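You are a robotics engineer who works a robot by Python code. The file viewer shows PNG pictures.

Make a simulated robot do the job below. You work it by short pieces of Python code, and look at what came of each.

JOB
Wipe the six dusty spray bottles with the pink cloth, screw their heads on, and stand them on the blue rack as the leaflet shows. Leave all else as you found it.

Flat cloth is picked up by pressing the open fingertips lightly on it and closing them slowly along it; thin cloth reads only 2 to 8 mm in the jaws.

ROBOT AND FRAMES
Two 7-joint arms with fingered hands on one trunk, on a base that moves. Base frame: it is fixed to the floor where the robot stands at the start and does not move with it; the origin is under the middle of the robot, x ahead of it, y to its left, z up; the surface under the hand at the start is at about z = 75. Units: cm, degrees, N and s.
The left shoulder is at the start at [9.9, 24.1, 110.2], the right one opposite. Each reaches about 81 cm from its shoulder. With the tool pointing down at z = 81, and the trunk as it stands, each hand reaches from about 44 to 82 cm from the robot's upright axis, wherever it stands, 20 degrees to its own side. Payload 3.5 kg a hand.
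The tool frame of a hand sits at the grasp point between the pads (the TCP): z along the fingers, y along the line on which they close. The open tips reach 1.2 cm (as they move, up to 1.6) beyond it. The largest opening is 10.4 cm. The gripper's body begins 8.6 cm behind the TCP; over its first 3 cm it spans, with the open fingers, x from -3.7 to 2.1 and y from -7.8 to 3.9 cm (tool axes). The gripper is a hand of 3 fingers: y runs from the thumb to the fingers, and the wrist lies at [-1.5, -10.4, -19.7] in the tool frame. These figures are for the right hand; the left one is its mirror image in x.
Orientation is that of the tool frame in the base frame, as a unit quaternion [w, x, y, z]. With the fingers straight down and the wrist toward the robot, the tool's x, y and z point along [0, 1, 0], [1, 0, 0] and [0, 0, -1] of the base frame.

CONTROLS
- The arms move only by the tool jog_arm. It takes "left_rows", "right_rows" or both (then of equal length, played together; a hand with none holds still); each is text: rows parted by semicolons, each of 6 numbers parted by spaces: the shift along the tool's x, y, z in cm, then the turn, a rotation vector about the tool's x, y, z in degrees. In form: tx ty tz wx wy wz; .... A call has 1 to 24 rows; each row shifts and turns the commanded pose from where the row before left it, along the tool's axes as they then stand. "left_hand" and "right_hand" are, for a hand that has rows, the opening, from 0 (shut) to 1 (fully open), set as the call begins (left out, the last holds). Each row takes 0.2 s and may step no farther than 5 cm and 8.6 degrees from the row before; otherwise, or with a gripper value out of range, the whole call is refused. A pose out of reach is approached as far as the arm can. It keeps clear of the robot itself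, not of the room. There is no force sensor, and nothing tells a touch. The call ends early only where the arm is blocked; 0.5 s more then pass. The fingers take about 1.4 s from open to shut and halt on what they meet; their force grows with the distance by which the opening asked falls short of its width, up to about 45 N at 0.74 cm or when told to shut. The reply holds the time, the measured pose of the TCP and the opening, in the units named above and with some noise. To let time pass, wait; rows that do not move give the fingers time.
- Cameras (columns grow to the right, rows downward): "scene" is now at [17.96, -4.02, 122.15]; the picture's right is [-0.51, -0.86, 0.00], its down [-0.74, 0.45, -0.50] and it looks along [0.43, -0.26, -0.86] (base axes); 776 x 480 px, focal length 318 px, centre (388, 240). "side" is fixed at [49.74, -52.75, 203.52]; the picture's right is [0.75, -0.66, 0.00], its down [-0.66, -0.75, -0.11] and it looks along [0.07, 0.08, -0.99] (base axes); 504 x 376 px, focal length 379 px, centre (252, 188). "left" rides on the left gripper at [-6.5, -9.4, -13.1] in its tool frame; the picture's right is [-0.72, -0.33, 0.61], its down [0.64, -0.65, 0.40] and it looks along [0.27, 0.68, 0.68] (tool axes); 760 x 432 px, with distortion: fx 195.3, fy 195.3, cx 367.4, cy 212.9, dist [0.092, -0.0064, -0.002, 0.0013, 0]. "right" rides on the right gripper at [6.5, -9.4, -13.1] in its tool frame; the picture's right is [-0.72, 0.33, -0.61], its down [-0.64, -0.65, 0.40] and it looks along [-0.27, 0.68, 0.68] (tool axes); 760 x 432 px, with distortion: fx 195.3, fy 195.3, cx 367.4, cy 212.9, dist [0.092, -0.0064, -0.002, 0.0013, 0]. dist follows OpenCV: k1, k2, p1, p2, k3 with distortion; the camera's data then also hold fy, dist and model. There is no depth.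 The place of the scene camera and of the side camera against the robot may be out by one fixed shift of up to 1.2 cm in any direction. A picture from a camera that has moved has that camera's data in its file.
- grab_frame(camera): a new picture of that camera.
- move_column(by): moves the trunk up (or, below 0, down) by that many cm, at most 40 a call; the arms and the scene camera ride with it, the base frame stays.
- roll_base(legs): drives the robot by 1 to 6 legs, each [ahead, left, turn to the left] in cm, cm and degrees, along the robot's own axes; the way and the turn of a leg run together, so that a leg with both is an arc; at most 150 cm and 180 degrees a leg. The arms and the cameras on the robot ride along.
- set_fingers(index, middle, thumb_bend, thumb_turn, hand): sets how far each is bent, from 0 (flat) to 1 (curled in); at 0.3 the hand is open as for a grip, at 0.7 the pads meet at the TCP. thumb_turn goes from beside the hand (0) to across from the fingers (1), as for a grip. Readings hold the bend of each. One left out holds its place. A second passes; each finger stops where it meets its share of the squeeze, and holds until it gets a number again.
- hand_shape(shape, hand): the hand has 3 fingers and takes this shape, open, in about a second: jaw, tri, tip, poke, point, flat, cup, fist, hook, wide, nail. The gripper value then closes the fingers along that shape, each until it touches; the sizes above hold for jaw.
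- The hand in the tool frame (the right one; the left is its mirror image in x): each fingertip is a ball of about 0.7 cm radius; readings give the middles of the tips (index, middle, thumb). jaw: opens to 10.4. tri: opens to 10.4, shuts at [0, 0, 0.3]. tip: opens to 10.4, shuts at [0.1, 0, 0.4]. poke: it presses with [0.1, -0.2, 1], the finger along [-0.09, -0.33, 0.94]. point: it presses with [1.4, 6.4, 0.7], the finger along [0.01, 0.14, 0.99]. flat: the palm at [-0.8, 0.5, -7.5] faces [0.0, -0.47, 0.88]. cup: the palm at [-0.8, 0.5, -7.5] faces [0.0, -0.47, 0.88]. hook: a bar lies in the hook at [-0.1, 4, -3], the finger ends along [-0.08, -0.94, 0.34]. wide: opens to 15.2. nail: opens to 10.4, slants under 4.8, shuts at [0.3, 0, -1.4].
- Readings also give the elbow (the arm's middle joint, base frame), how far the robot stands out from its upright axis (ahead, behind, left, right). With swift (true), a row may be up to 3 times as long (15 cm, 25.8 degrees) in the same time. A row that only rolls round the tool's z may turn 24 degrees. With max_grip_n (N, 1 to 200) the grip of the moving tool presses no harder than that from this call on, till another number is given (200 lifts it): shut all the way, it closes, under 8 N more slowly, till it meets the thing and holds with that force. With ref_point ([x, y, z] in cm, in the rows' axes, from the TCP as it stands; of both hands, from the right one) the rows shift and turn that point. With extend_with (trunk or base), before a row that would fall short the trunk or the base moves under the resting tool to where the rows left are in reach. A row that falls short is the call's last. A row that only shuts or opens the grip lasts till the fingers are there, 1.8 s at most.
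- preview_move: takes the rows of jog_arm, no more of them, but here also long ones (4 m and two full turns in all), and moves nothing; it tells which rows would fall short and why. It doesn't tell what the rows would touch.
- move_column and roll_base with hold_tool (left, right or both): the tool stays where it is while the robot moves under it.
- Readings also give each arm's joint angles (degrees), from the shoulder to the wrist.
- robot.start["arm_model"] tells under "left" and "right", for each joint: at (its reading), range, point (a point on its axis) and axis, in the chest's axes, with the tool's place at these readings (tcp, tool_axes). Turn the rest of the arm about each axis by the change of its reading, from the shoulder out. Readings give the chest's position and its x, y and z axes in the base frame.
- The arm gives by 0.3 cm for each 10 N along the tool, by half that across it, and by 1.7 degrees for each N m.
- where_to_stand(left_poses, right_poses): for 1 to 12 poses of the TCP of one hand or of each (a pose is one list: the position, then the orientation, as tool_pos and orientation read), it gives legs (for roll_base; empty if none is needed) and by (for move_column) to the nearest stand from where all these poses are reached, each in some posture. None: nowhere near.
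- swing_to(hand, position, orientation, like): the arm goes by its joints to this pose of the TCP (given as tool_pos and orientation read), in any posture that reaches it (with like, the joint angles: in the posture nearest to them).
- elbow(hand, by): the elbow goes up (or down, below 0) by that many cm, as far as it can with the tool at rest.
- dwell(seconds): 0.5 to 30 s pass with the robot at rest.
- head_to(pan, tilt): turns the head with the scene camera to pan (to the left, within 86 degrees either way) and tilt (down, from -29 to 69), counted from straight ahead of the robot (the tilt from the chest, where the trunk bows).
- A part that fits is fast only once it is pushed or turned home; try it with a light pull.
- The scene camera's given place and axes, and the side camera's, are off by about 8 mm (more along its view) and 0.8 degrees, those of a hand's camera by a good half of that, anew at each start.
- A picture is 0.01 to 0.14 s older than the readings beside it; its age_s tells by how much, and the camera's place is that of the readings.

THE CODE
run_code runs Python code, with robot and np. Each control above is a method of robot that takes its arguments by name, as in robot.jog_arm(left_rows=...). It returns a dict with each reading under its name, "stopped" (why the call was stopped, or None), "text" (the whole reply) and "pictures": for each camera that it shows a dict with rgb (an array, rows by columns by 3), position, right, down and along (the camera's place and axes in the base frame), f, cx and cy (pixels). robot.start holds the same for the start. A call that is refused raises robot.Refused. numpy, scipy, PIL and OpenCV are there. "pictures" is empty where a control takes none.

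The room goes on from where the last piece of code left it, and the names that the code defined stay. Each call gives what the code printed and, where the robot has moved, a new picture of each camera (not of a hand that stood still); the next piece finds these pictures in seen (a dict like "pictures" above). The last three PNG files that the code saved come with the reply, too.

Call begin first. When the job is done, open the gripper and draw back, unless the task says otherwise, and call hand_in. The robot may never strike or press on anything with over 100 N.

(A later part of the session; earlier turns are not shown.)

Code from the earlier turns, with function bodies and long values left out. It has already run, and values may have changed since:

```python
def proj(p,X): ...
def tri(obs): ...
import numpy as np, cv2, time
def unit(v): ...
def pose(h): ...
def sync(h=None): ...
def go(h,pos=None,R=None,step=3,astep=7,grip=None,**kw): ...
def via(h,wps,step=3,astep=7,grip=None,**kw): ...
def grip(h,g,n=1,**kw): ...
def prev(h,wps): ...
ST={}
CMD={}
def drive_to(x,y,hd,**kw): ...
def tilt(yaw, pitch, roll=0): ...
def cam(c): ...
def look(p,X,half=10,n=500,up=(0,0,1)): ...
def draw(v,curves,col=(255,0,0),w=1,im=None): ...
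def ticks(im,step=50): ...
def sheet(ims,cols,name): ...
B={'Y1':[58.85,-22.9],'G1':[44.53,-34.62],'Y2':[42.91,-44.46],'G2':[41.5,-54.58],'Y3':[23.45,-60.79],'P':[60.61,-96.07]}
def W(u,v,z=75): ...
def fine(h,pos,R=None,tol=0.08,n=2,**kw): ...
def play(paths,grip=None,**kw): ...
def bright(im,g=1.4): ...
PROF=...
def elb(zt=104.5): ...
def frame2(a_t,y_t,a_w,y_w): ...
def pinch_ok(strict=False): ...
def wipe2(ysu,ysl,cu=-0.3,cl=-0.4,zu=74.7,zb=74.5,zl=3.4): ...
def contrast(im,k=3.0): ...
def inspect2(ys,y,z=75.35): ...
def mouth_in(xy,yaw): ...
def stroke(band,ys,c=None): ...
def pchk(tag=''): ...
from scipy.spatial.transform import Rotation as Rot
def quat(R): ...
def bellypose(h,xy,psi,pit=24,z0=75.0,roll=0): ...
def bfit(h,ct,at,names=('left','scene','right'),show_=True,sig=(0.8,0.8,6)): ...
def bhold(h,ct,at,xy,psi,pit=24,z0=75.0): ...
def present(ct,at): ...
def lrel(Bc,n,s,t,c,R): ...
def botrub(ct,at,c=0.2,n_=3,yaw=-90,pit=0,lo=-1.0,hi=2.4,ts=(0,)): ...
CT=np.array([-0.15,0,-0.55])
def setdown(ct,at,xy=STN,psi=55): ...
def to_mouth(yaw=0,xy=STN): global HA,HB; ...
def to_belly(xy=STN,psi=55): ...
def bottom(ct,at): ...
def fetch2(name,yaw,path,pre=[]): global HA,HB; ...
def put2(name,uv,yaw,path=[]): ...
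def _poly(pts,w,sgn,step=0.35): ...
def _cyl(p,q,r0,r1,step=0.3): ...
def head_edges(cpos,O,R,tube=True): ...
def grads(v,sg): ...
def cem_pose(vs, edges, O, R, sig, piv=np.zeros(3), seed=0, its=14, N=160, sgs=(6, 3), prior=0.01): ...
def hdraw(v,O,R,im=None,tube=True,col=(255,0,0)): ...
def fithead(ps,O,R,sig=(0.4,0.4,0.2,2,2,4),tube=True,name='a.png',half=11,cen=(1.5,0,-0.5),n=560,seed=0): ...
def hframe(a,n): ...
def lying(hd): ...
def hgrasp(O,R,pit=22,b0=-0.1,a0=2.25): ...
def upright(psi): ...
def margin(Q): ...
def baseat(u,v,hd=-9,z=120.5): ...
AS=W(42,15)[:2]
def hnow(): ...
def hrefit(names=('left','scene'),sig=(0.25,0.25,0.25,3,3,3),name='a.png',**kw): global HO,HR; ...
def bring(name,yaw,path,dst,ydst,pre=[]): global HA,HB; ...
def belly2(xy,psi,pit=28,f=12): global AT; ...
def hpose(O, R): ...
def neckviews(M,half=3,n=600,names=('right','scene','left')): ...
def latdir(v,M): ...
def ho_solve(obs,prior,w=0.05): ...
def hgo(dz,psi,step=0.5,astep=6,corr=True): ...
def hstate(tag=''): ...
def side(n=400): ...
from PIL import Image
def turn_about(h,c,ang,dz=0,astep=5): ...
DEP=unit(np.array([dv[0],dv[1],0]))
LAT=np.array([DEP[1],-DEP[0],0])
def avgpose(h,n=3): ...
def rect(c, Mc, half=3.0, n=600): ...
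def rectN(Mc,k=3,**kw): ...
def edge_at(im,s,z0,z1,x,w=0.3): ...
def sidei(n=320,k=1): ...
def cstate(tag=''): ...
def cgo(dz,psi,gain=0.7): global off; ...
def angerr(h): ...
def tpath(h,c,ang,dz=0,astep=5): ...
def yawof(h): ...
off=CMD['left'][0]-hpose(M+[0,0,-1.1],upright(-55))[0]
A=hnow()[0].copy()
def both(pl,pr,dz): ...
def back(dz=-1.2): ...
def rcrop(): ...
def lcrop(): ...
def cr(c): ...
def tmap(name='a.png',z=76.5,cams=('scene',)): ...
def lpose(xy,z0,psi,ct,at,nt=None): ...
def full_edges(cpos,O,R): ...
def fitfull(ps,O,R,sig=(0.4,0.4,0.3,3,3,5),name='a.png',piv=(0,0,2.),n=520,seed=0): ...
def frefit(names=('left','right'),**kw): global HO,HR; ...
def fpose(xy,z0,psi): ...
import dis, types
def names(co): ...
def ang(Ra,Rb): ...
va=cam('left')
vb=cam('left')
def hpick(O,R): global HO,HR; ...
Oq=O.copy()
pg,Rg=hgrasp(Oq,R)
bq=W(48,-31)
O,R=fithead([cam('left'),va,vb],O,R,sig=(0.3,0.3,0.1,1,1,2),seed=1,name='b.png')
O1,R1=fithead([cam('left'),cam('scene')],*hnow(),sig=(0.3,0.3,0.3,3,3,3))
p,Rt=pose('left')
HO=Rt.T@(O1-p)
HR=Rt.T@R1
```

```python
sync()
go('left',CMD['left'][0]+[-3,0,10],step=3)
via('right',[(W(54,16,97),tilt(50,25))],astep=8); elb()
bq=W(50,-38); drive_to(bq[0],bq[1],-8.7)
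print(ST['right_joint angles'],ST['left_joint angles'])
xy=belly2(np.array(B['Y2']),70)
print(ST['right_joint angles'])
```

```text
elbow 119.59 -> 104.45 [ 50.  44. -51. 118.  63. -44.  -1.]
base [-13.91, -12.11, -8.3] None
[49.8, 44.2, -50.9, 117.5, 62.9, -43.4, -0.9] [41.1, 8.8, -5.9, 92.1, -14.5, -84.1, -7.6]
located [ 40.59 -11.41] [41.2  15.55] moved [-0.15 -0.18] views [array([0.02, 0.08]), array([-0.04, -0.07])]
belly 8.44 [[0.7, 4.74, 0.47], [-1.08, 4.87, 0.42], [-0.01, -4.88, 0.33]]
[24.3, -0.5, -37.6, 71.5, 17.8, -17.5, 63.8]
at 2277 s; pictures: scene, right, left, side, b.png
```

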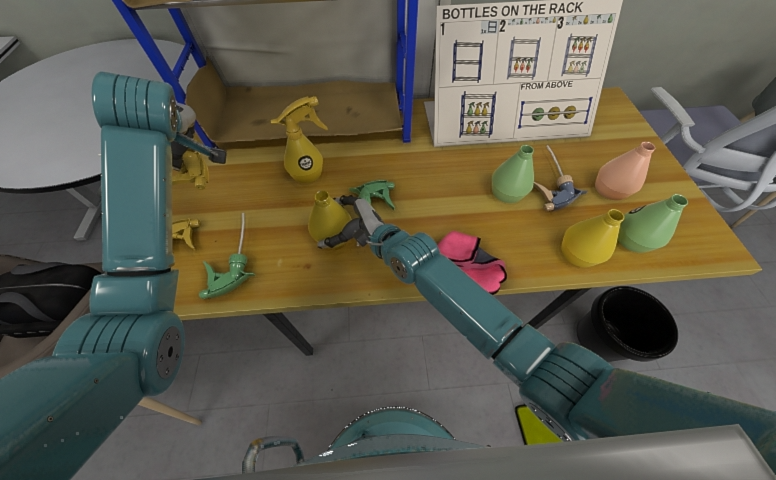

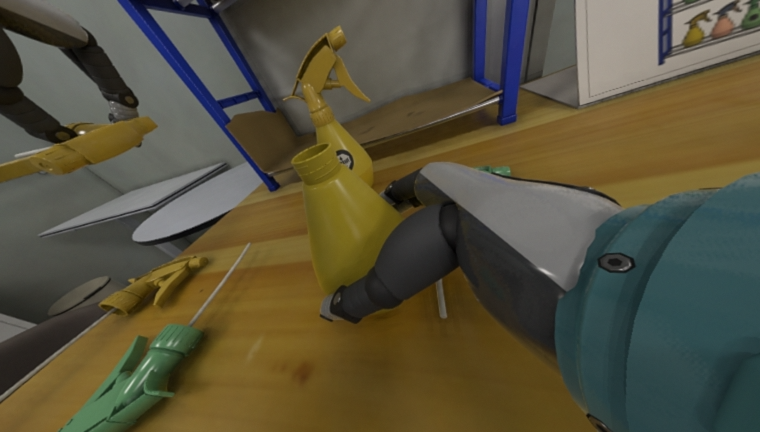

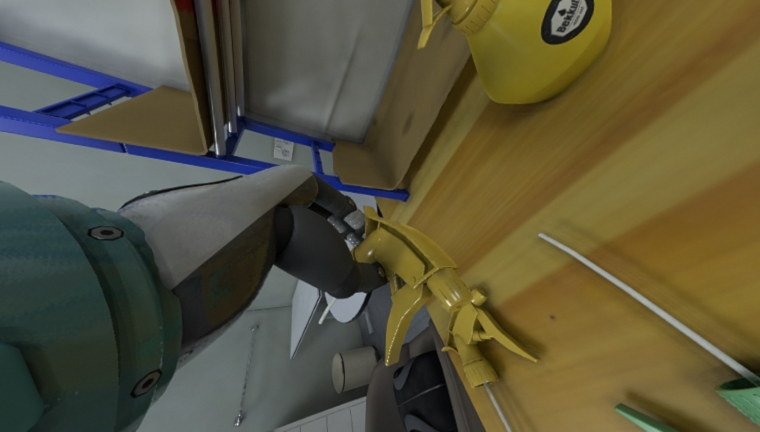

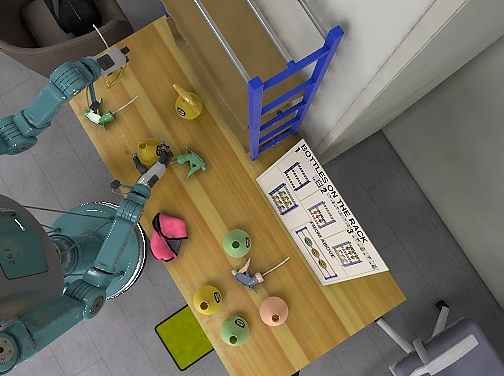

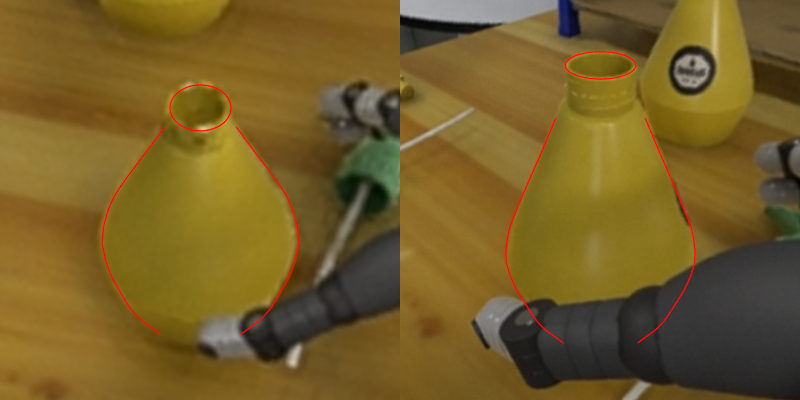

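```python
def mouth_edges(cpos,O,R):
    c=R.T@(cpos-O); P=[];T=[]
    an=np.linspace(0,2*np.pi,28,endpoint=False); a0=np.arctan2(c[1],c[0])
    far=a0+np.pi+np.linspace(-1.5,1.5,16); near=a0+np.linspace(-1.3,1.3,14)
    for r,aa in ((1.28,far),(1.08,near)):
        P.append(np.c_[r*np.cos(aa),r*np.sin(aa),0*aa]); T.append(np.c_[-np.sin(aa),np.cos(aa),0*aa])
    c2=c+[0,0,13.3]; zi,ri=PROF[:,0],PROF[:,1]
    zs=np.r_[np.linspace(6,11.2,12),np.linspace(11.9,13.2,8)]; rs=np.interp(zs,zi,ri); rs[zs>11.8]=1.3; dr=np.where(zs>11.8,0,(np.interp(zs+0.15,zi,ri)-np.interp(zs-0.15,zi,ri))/0.3)
    q=(rs+dr*(c2[2]-zs))/np.hypot(c[0],c[1]); ok=abs(q)<0.999
    for k in (1,-1):
        aa=a0+k*np.arccos(q[ok]); X=np.c_[rs[ok]*np.cos(aa),rs[ok]*np.sin(aa),zs[ok]]
        t=np.cross(np.c_[np.cos(aa),np.sin(aa),-dr[ok]],X-c2); P.append(X-[0,0,13.3]); T.append(t/np.linalg.norm(t,axis=1,keepdims=True))
    return np.vstack(P)@R.T+O,np.vstack(T)@R.T
def fitmouth(ps,Mg,sig=(0.4,0.4,0.15,1.5,1.5,1e-3),name='b.png',seed=0):
    vs=[look(p,Mg+[0,0,-2],5.5,440) for p in ps]
    O2,R2,sc=cem_pose(vs,mouth_edges,Mg,np.eye(3),sig,seed=seed,sgs=(8,4))
    print('mouth',O2,'tilt',np.round(np.degrees(R2[:2,2]),1),'score %.3f'%sc)
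    if name:
        sheet([draw(v,[np.array([p-0.05*t,p+0.05*t]) for p,t in zip(*mouth_edges(v['position'],O2,R2))],(255,0,0),1,bright(v['rgb'],1.3)) for v in vs],len(vs),name)
    return O2,R2
M=np.r_[xy[:2],88.3]
sync('left'); p,Rt=CMD['left']
w1=(p+[0,-3,9],Rt); tg=hpose(M+[0,0,14],upright(-55))
mid=hpose(W(26,17,103),upright(-55))
print(prev('left',[w1,mid,tg]))
via('left',[w1,mid,tg],step=3,astep=8)
print(ST['left_joint angles'],ST['left_finger_gap'])
ps=[cam(c) for c in ('right','scene','left')]
M,RM=fitmouth(ps,M); M,RM=fitmouth(ps,M,seed=1)
O1,R1=fithead(ps,*hnow(),sig=(0.3,0.3,0.3,3,3,3))
```

```text
every row is in reach
left fingertips at the last pose, as now bent (base frame): [[42.2, -10.7, 104.9], [42.5, -9.8, 103.3], [39.4, -12.3, 104.6]]
[23.1, 11.8, -25.8, 130.4, -8.2, -72.7, 103.6] 1.9
mouth [ 40.73 -11.31  88.21] tilt [-0.9 -0.2] score 0.592
mouth [ 40.74 -11.31  88.2 ] tilt [-0.8 -0.2] score 0.593
head [ 40.22 -11.2  102.08] a [0.05 0.02 1.  ] n [-0.81 -0.58  0.05] score 0.373
at 2282 s; pictures: scene, left, side, b.png, a.png
```

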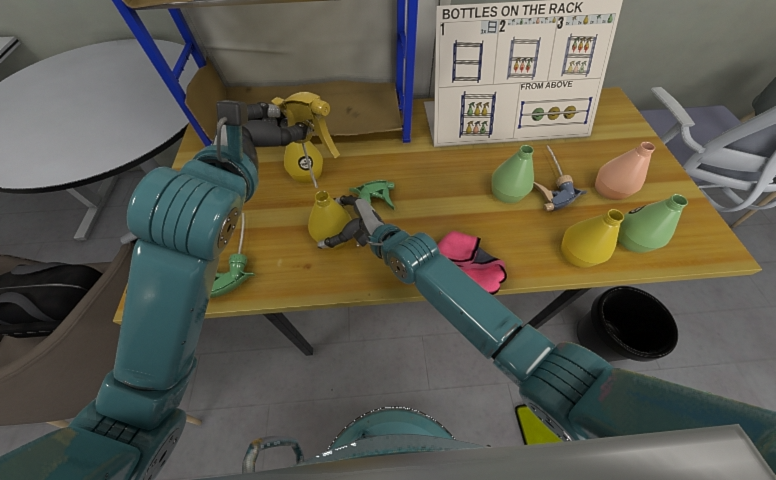

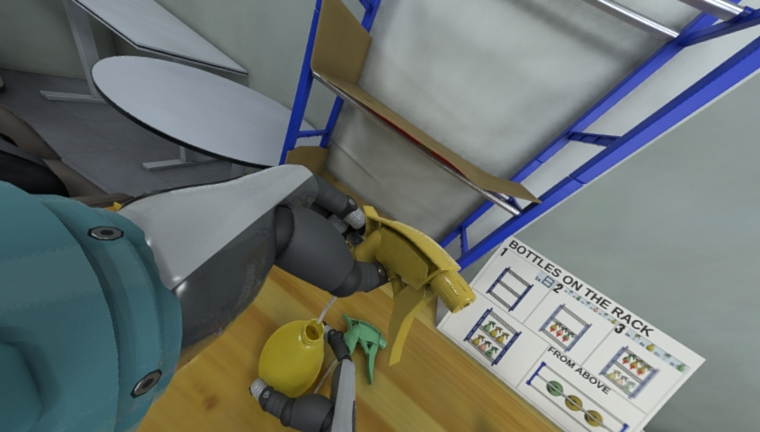

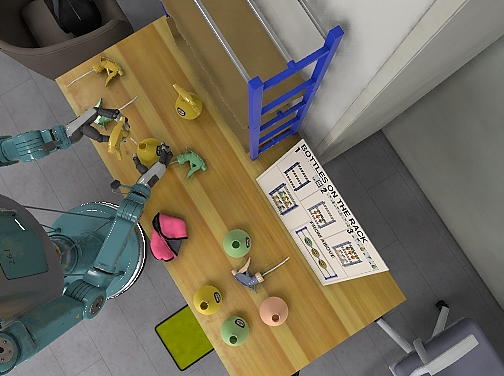

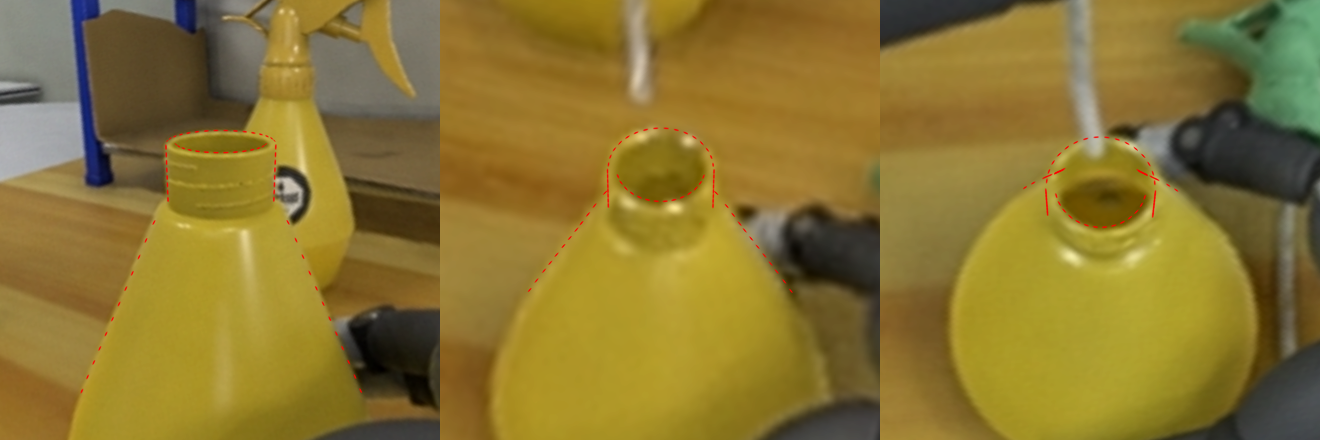

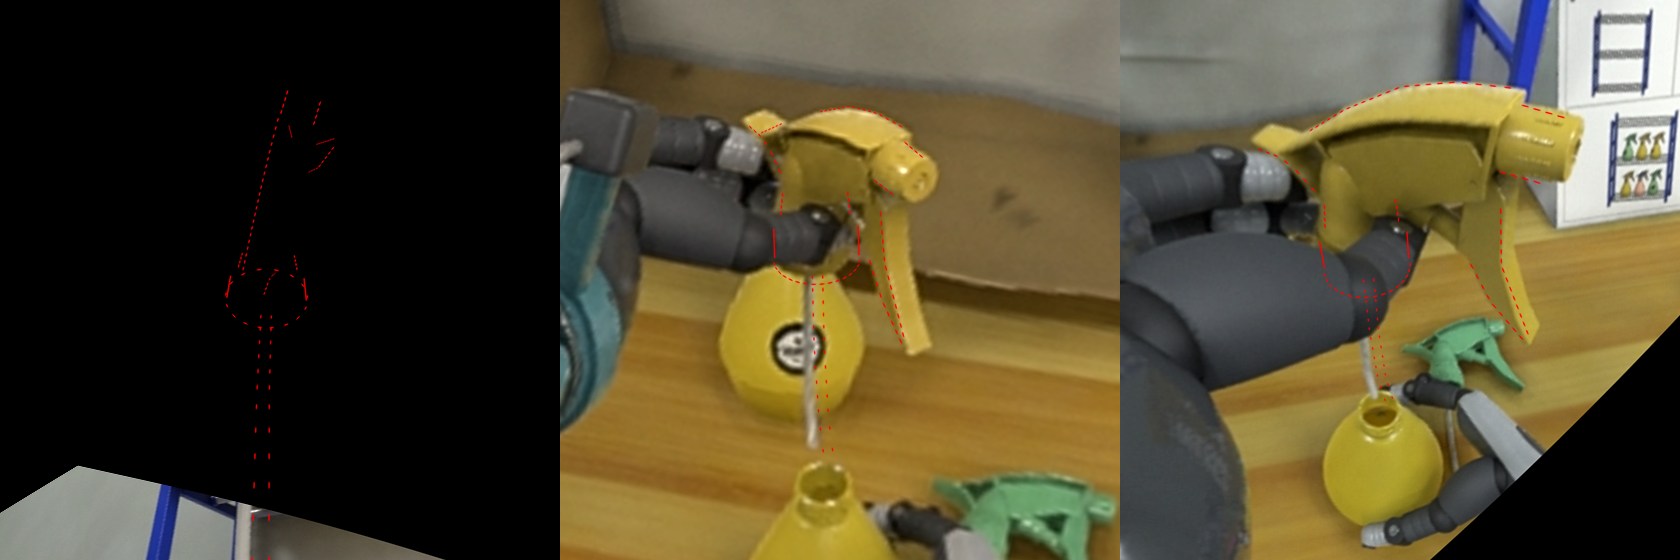

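```python
ps=[cam(c) for c in ('right','scene','left')]
vs=[look(p,M+[0,0,3],5,500) for p in ps]
sheet([ticks(bright(v['rgb'],1.3)) for v in vs],3,'a.png')
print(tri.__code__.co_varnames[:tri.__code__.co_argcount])
```

```text
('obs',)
at 2282 s; pictures: a.png
```

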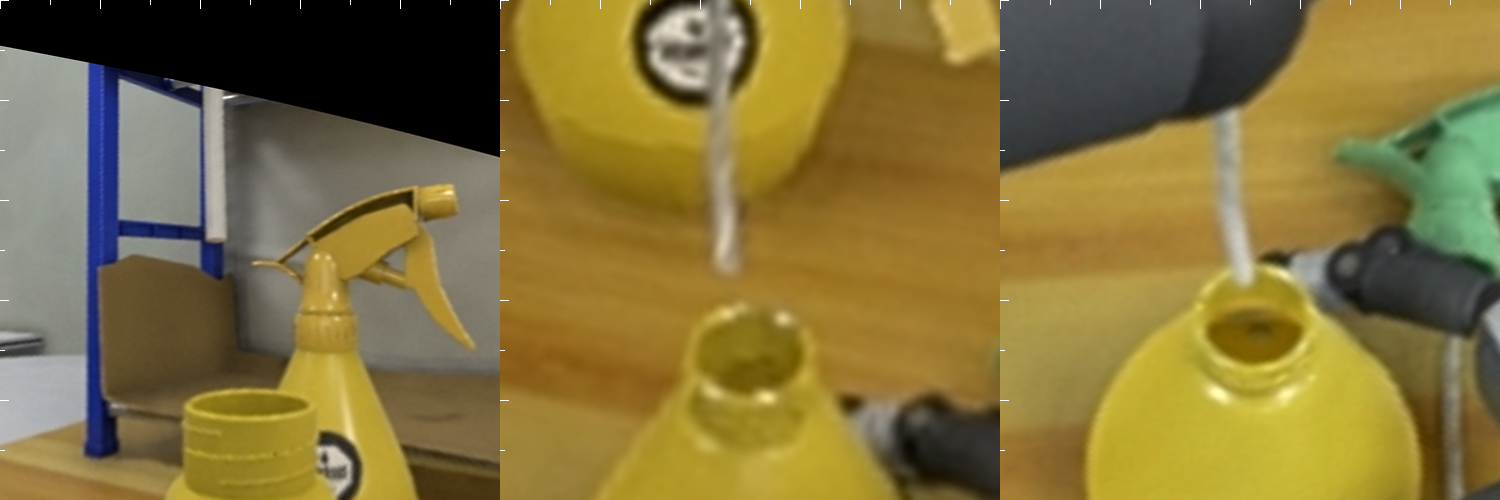

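```python
TIP=np.array([0.5,0,-10.85])
def settip(vs,uvs):
    global HO,HR
    X=tri([(v,u) for v,u in zip(vs,uvs)]); X=X[0] if isinstance(X,tuple) else X
    O,R=hnow(); piv=O+R@np.array([0,0,2.4]); a=unit(O+R@TIP-piv); b=unit(X-piv)
    w=np.cross(a,b); dR=Rot.from_rotvec(w).as_matrix()
    print('tip',X,'model',O+R@TIP,'tilt fix',np.degrees(np.linalg.norm(w)),[np.round(proj(v,X)-u,1) for v,u in zip(vs,uvs)])
    O2=piv+dR@(O-piv); R2=dR@R; p,Rt=pose('left'); HO=Rt.T@(O2-p); HR=Rt.T@R2; print(HO,HR[:,2])
    return X
try:
    X=settip(vs,[(217,241),(228,270),(244,278)])
except Exception as e:
    print(e); print([ (i.opname,i.argrepr) for i in dis.get_instructions(tri) if i.opname.startswith(('LOAD','STORE','UNPACK'))][:40])
```

```text
ray() missing 1 required positional argument: 'v'
[('LOAD_GLOBAL', 'np'), ('LOAD_ATTR', 'zeros + NULL|self'), ('LOAD_CONST', '(3, 3)'), ('STORE_FAST', 'A'), ('LOAD_GLOBAL', 'np'), ('LOAD_ATTR', 'zeros + NULL|self'), ('LOAD_CONST', '3'), ('STORE_FAST', 'b'), ('LOAD_FAST', 'obs'), ('LOAD_FAST_AND_CLEAR', 'o'), ('STORE_FAST', 'o'), ('LOAD_GLOBAL', 'ray + NULL'), ('LOAD_FAST', 'o'), ('STORE_FAST', 'rs'), ('STORE_FAST', 'o'), ('LOAD_FAST', 'rs'), ('UNPACK_SEQUENCE', ''), ('STORE_FAST_STORE_FAST', 'o, d'), ('LOAD_GLOBAL', 'np'), ('LOAD_ATTR', 'eye + NULL|self'), ('LOAD_CONST', '3'), ('LOAD_GLOBAL', 'np'), ('LOAD_ATTR', 'outer + NULL|self'), ('LOAD_FAST_LOAD_FAST', 'd, d'), ('STORE_FAST_LOAD_FAST', 'M, A'), ('LOAD_FAST', 'M'), ('STORE_FAST_LOAD_FAST', 'A, b'), ('LOAD_FAST_LOAD_FAST', 'M, o'), ('STORE_FAST', 'b'), ('LOAD_GLOBAL', 'np'), ('LOAD_ATTR', 'linalg'), ('LOAD_ATTR', 'solve + NULL|self'), ('LOAD_FAST_LOAD_FAST', 'A, b'), ('STORE_FAST', 'X'), ('LOAD_FAST', 'X'), ('LOAD_GLOBAL', 'np'), ('LOAD_ATTR', 'array + NULL|self'), ('LOAD_FAST', 'rs'),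 ('LOAD_FAST_AND_CLEAR', 'o'), ('LOAD_FAST_AND_CLEAR', 'd')]
at 2282 s; pictures: none, as the robot has not moved
```

```python
def settip(vs,uvs):
    global HO,HR
    X=tri([(v,*u) for v,u in zip(vs,uvs)]); X=X[0] if isinstance(X,tuple) else X
    O,R=hnow(); piv=O+R@np.array([0,0,2.4]); a=unit(O+R@TIP-piv); b=unit(X-piv)
    w=np.cross(a,b); dR=Rot.from_rotvec(w).as_matrix()
    print('tip',X,'model',O+R@TIP,'tilt fix',np.degrees(np.linalg.norm(w)),[np.round(proj(v,X)-u,1) for v,u in zip(vs,uvs)])
    O2=piv+dR@(O-piv); R2=dR@R; p,Rt=pose('left'); HO=Rt.T@(O2-p); HR=Rt.T@R2; print(HO,HR[:,2])
    return X
X=settip(vs,[(217,241),(228,270),(244,278)])
Ru=upright(-55)
sync('left'); fine('left',*hpose(M+[0,0,0.8]-Ru@TIP,Ru),step=1,tol=0.1,n=1)
ps=[cam(c) for c in ('right','scene','left')]
vs=[look(p,M+[0,0,0.8],4,500) for p in ps]
sheet([ticks(bright(v['rgb'],1.3)) for v in vs],3,'a.png')
```

```text
tip [ 40.02 -10.96  91.37] model [ 39.89 -11.66  91.54] tilt fix 3.0847752796043486 [array([ 2.2, -0.5]), array([ 0.9, -1.1]), array([-2.3,  2.7])]
[ 2.08 -0.31  0.91] [-0.94 -0.1  -0.32]
at 2284 s; pictures: scene, left, side, a.png
```

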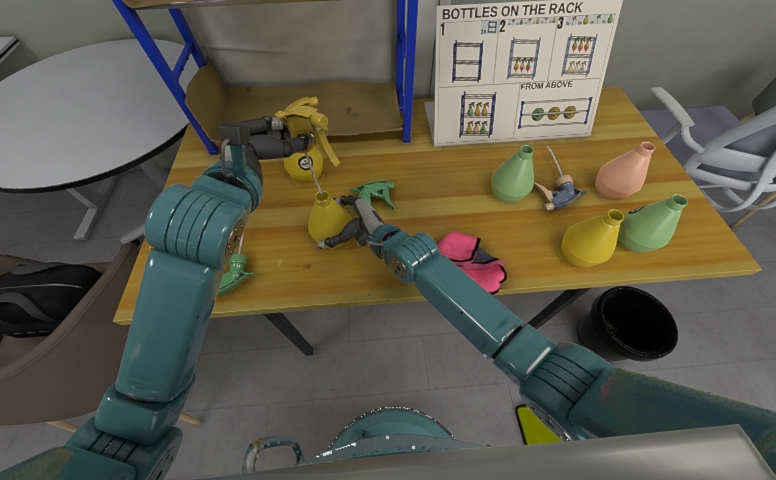

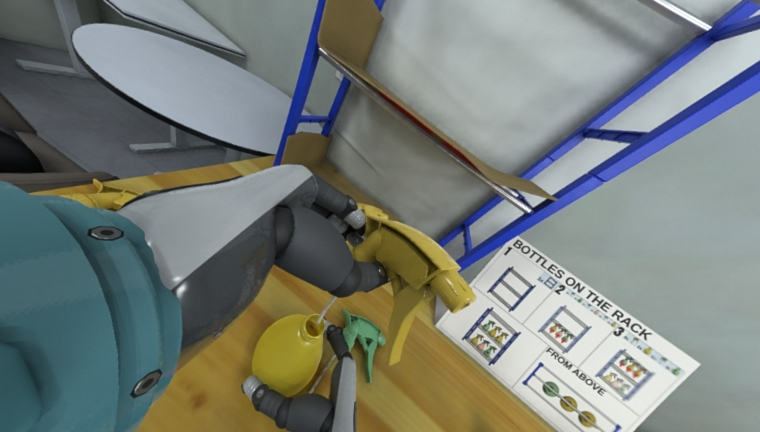

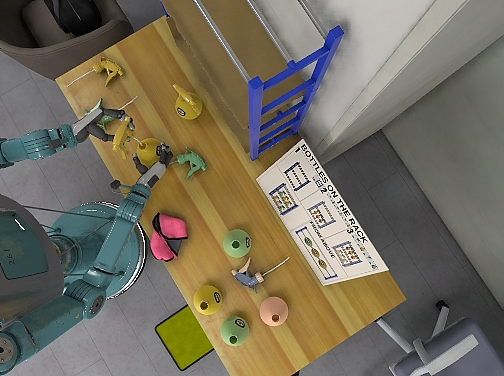

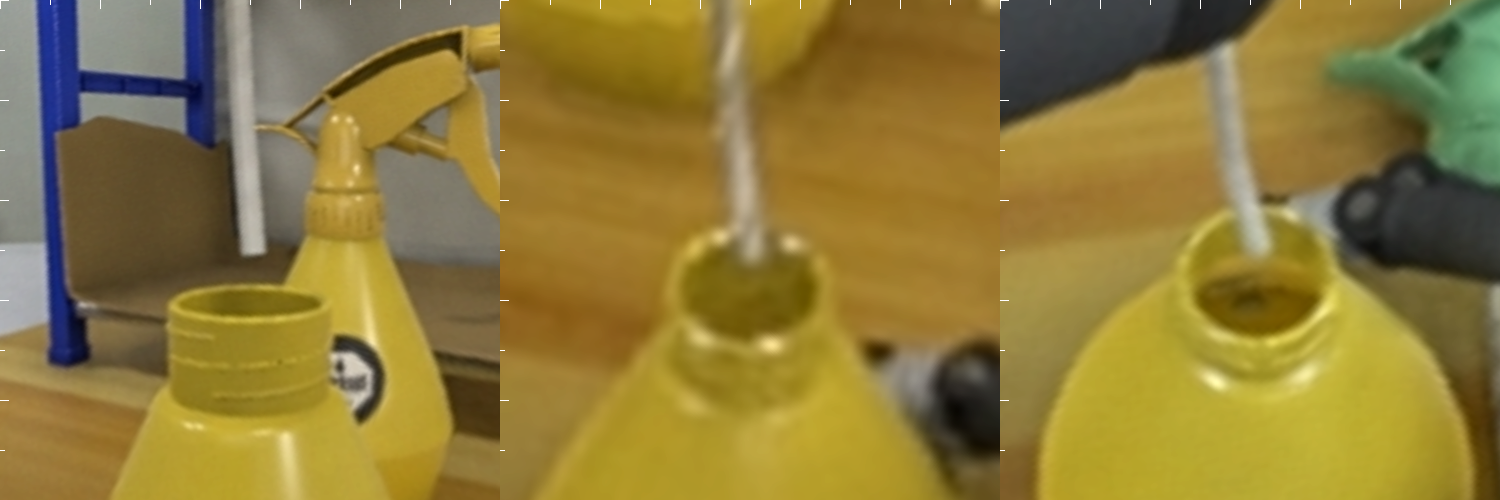

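```python
def setdirs():
    global DEP,LAT
    dv=M-np.array(cam('right')['position']); DEP=unit(np.array([dv[0],dv[1],0])); LAT=np.array([DEP[1],-DEP[0],0])
def feed():
    Ru=upright(-55); d=-(Ru@TIP); d[2]=0
    via('left',[hpose(M+d+[0,0,9],Ru),hpose(M+0.3*d+[0,0,6],Ru),hpose(M+[0,0,3],Ru)],step=0.9)
    setdirs(); out=[]; ims=[]
    for ps_ in (-105,-35):
        sync('left'); hgo(0.6,ps_,step=0.8); e=cstate(str(ps_)); out.append((e,pose('left')[1].copy())); ims.append(sidei(600,2))
    Image.fromarray(np.hstack(ims)).save('a.png'); return out
NV=feed()
```

```text
-105 dep -0.03 lat -0.14 z 0.45 yaw 255 tilt [-0.2 -0.1] errL [ 0.06  0.07 -0.15] errR [-0.02 -0.07  0.06] gap 1.92
-35 dep -0.03 lat -0.01 z 0.65 yaw -35 tilt [0.1 0.1] errL [ 0.02  0.03 -0.02] errR [ 0.01 -0.07  0.1 ] gap 1.87
at 2295 s; pictures: scene, left, side, a.png
```

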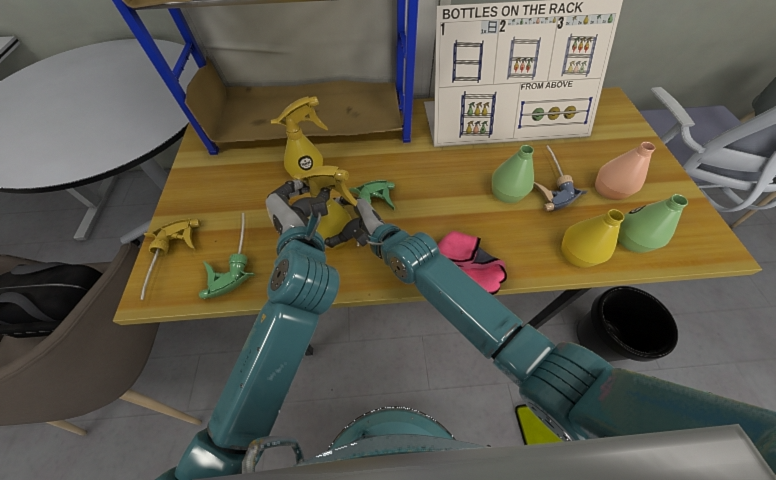

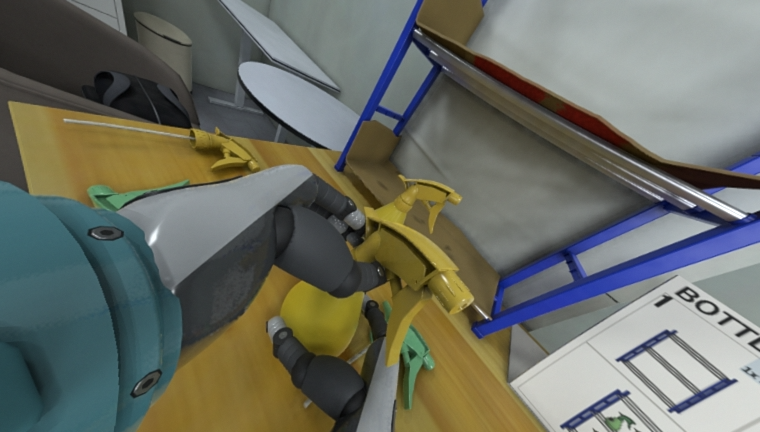

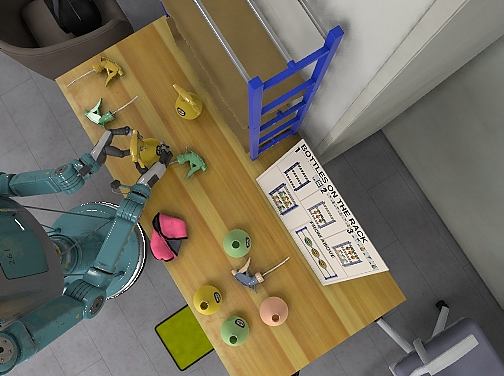

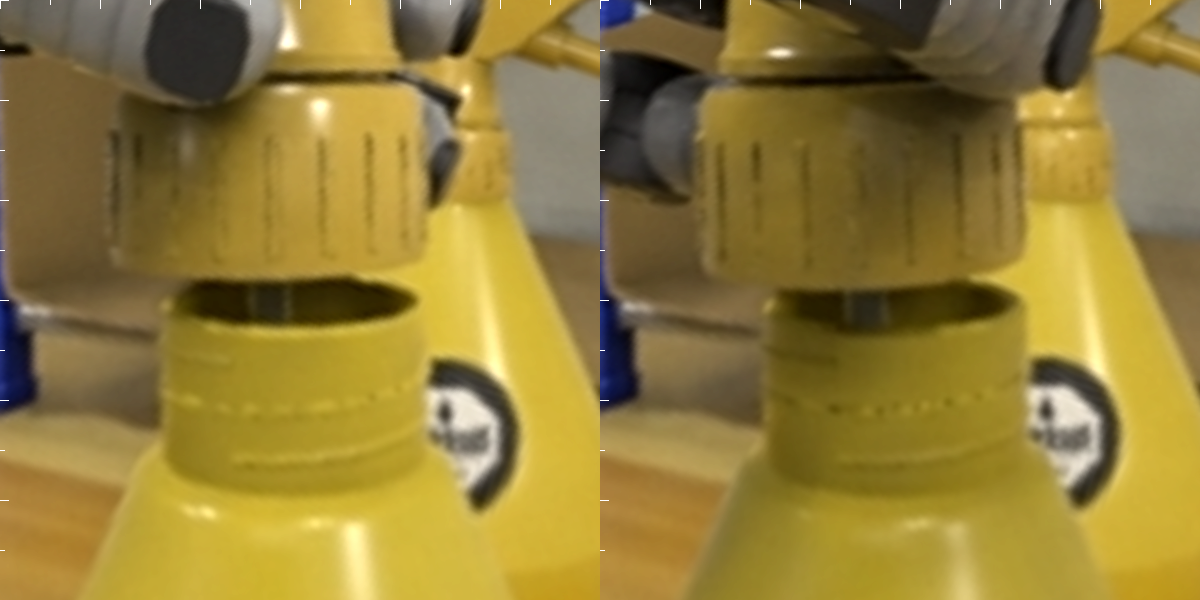

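```python
p,Rt=pose('left')
HO=HO+Rt.T@(-0.02*DEP-0.205*LAT+np.array([0,0,-0.17])); M=M+0.08*LAT
def seat(psi0=-35,dz=-0.6,rmax=0.36,dpsi=-0.5):
    global off
    sync('left'); hgo(0.35,psi0); off=CMD['left'][0]-hpose(M+[0,0,0.35],upright(psi0))[0]; off[2]=0
    ims=[sidei(400)]
    cgo(0.1,psi0,0.6); cgo(-0.25,psi0,0.6); cgo(dz,psi0,0.0); ims.append(sidei(400))
    a=0.; k=0; ps_=psi0; done=hnow()[0][2]-M[2]<dz-0.0
    while not done:
        path=[]
        for i in range(8):
            r=0.06+0.1*a/(2*np.pi); a+=min(0.09/r,0.8); ps_+=dpsi
            p,Rt=hpose(M+[r*np.cos(a),r*np.sin(a),dz],upright(ps_)); path.append((p+off,Rt))
        play({'left':path}); e=cstate('r %.2f'%r); done=e[2]<dz-0.0
        if r>rmax: break
    ims.append(sidei(400)); Image.fromarray(np.hstack(ims)).save('a.png')
    return done,ps_
print(seat())
```

```text
0.10 -35 dep 0.06 lat -0.01 z 0.39 yaw -35 tilt [-0.   0.2] errL [0.09 0.08 0.28] errR [-0.01 -0.08  0.1 ] gap 1.87
-0.25 -35 dep -0.26 lat 0.01 z -0.12 yaw -35 tilt [-0.   0.2] errL [-0.17 -0.04  0.12] errR [-0.02 -0.08  0.1 ] gap 1.87
-0.60 -35 dep 0.07 lat 0.21 z -0.31 yaw -35 tilt [-0.1  0.1] errL [ 0.07 -0.17  0.29] errR [-0.02 -0.07  0.09] gap 1.98
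r 0.15 dep 0.08 lat 0.15 z -0.19 yaw -39 tilt [-0.3 -0.1] errL [-0.09 -0.08  0.41] errR [-0.02 -0.07  0.1 ] gap 1.98
r 0.21 dep 0.01 lat -0.02 z -0.31 yaw -43 tilt [-0.2 -0.1] errL [0.11 0.12 0.29] errR [-0.11 -0.11  0.14] gap 1.95
r 0.26 dep 0.39 lat -0.02 z -0.61 yaw -47 tilt [ 0.  -0.3] errL [ 0.05  0.05 -0.01] errR [-0.06 -0.08  0.12] gap 1.95
(np.True_, -47.0)
at 2304 s; pictures: scene, left, side, a.png
```

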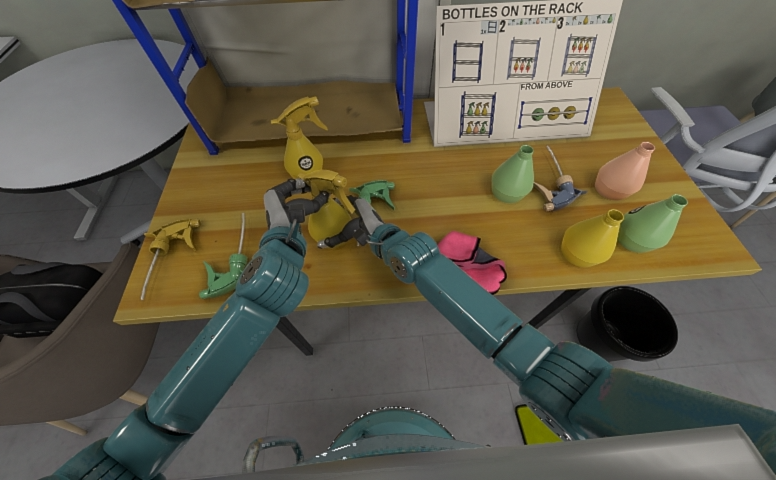

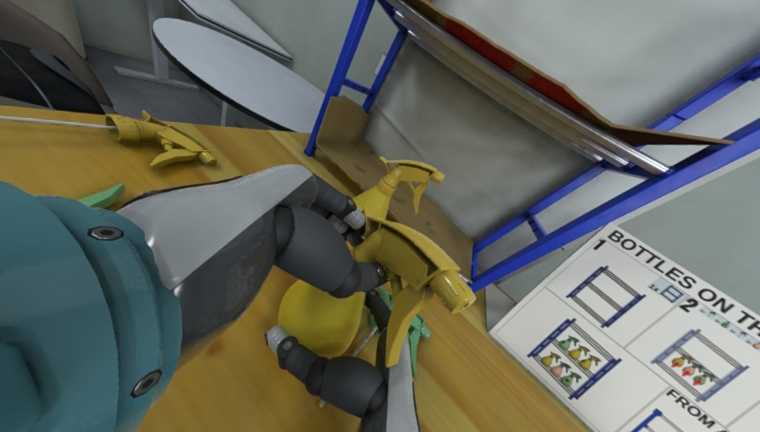

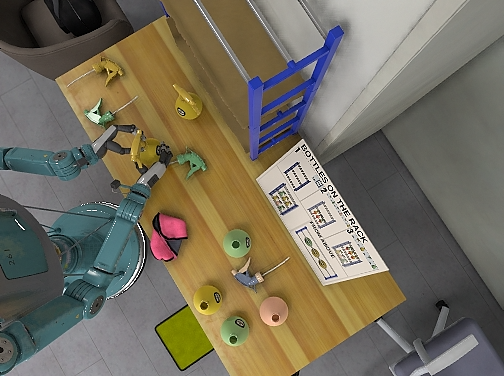

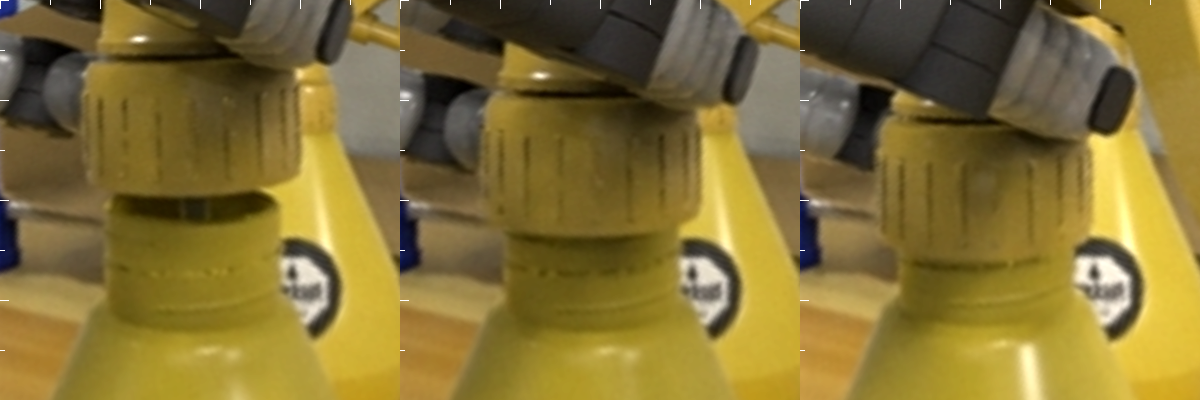

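```python
def yawl():
    Rh=CMD['left'][1]@HR; return (np.degrees(np.arctan2(Rh[1,0],Rh[0,0]))+90+180)%360-180
def both(pl,pr,dz,astep=6):
    yl,yr=yawl(),yawof('right')
    n=int(np.ceil(max(abs(pl-yl),abs(pr-yr),1)/astep))
    L=[hpose(np.r_[A[:2],M[2]+dz],upright(yl+(pl-yl)*i/n)) for i in range(1,n+1)]
    L=[(p+off,R) for p,R in L]
    Rr=[bellypose('right',AR[:2],yr+(pr-yr)*i/n,28) for i in range(1,n+1)]
    play({'left':L,'right':Rr})
def begin_screw():
    global A,AR,M
    e=hnow()[0]-M; M=M+0.7*np.r_[e[:2],0]; ps_=yawl()
    cgo(-0.9,ps_,0.3); cgo(-1.3,ps_,0.3)
    A=M.copy(); p,Rt=CMD['right']; AR=p+Rt@CT; print('A',A,'AR',AR)
    return ps_
ps0=begin_screw(); ims=[sidei()]
both(-115,100,-1.3); cstate(); ims.append(sidei()); TOT=ps0+115+30
both(-115,100,-0.4); cstate(); ims.append(sidei())
both(-115,100,-1.2); cstate(); ims.append(sidei())
Image.fromarray(np.hstack(ims)).save('a.png'); print(TOT)
```

```text
-0.90 -47 dep -0.04 lat -0.01 z -0.93 yaw -47 tilt [ 0.  -0.3] errL [-0.11 -0.02 -0.03] errR [-0.07 -0.09  0.11] gap 1.95
-1.30 -47 dep 0.10 lat -0.04 z -1.07 yaw -47 tilt [-0.2 -0.1] errL [-0.01  0.06  0.23] errR [-0.07 -0.08  0.11] gap 1.94
A [ 41.01 -11.28  88.2 ] AR [ 40.63 -11.3   79.22]
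 dep -0.16 lat -0.09 z -1.13 yaw 245 tilt [ 0.1 -0. ] errL [-0.24  0.04  0.16] errR [ 0.07 -0.03  0.06] gap 1.83
 dep -0.22 lat -0.28 z -0.61 yaw 245 tilt [ 0.1 -0.5] errL [-0.36  0.18 -0.22] errR [0.03 0.02 0.37] gap 1.81
 dep -0.15 lat -0.05 z -1.06 yaw 245 tilt [ 0.1 -0.1] errL [-0.21  0.01  0.13] errR [0.07 0.08 0.15] gap 1.81
97.99999999999997
at 2310 s; pictures: scene, right, left, side, a.png
```

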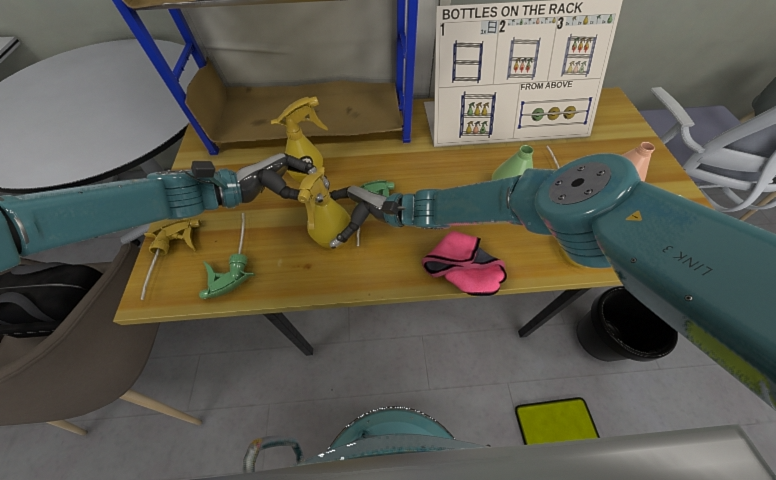

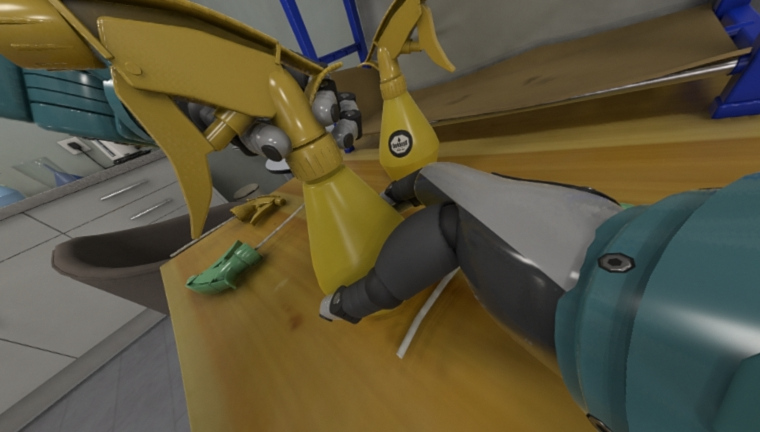

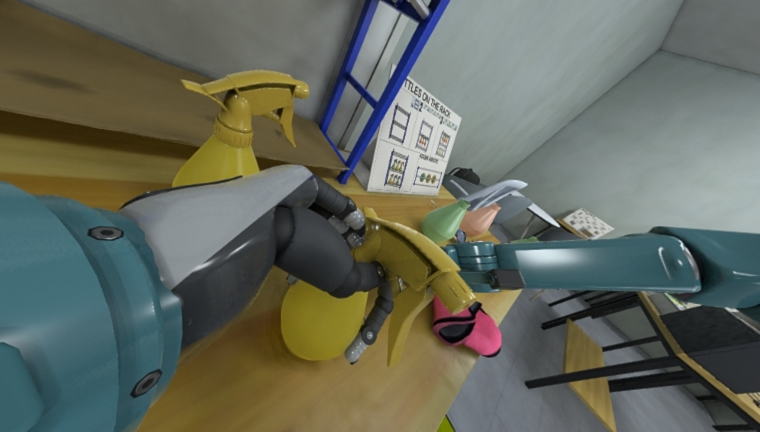

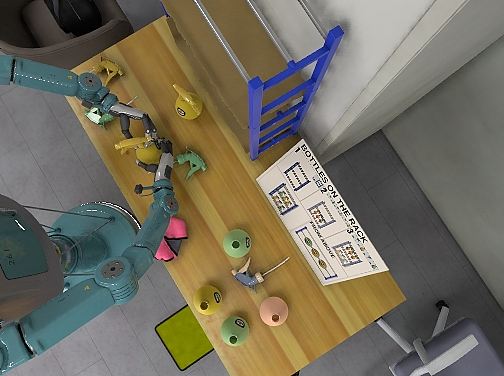

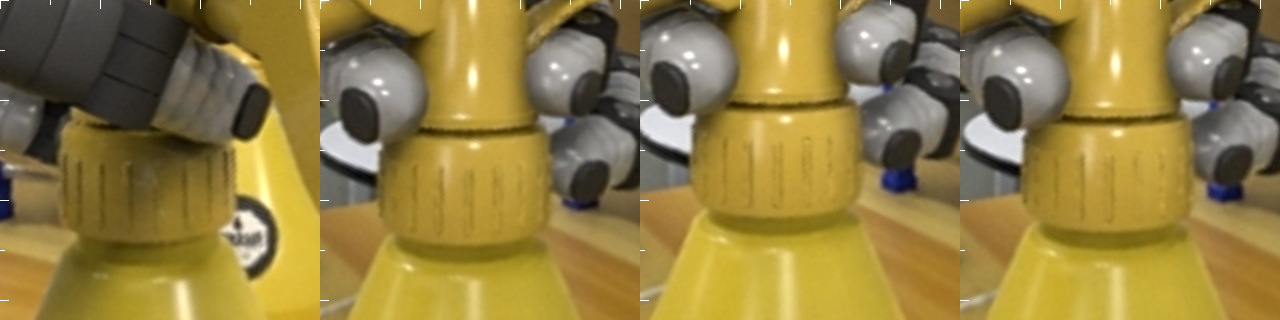

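```python
def strokes(n):
    global TOT,AR
    ims=[];ims2=[]
    for k in range(n):
        dz=-1.15-0.0006*TOT
        back(dz); both(-115,100,dz-0.1); TOT+=105
        cstate(str(round(TOT))); print(angerr('left'),angerr('right'),ST['right_finger_gap']); ims.append(sidei()); ims2.append(lcrop())
        if abs(angerr('right')[2])>1.3: break
    Image.fromarray(np.vstack([np.hstack(ims),np.hstack(ims2)]).astype(np.uint8)).save('a.png')
AR=np.r_[(A[:2]+AR[:2])/2,0]; A=np.r_[AR[:2],88]
strokes(4)
```

```text
regrip 8.46
203 dep -0.06 lat -0.10 z -1.23 yaw 245 tilt [-0.4  0.1] errL [0.02 0.11 0.08] errR [ 0.05 -0.01  0.07] gap 1.86
[-0.13 -0.4   0.05] [ 0.29  0.14 -0.28] 8.34
regrip 9.03
308 dep 0.10 lat -0.14 z -1.30 yaw 245 tilt [-0.2 -0.2] errL [0.16 0.19 0.08] errR [ 0.21 -0.04  0.08] gap 1.82
[ 0.2  -0.23  0.39] [ 0.29  0.14 -0.28] 8.84
regrip 8.52
413 dep 0.01 lat -0.02 z -1.47 yaw 245 tilt [-0.3 -0.1] errL [ 0.12  0.05 -0.03] errR [0.02 0.02 0.15] gap 1.63
[ 0.14 -0.27  0.31] [ 0.28  0.28 -0.19] 8.48
regrip 8.98
518 dep -0.11 lat -0.19 z -1.47 yaw 245 tilt [-0.2 -0. ] errL [-0.05  0.16  0.03] errR [ 0.02 -0.03  0.26] gap 1.57
[ 0.03 -0.18 -0.02] [0.22 0.18 0.13] 8.91
at 2347 s; pictures: scene, right, left, side, a.png
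```

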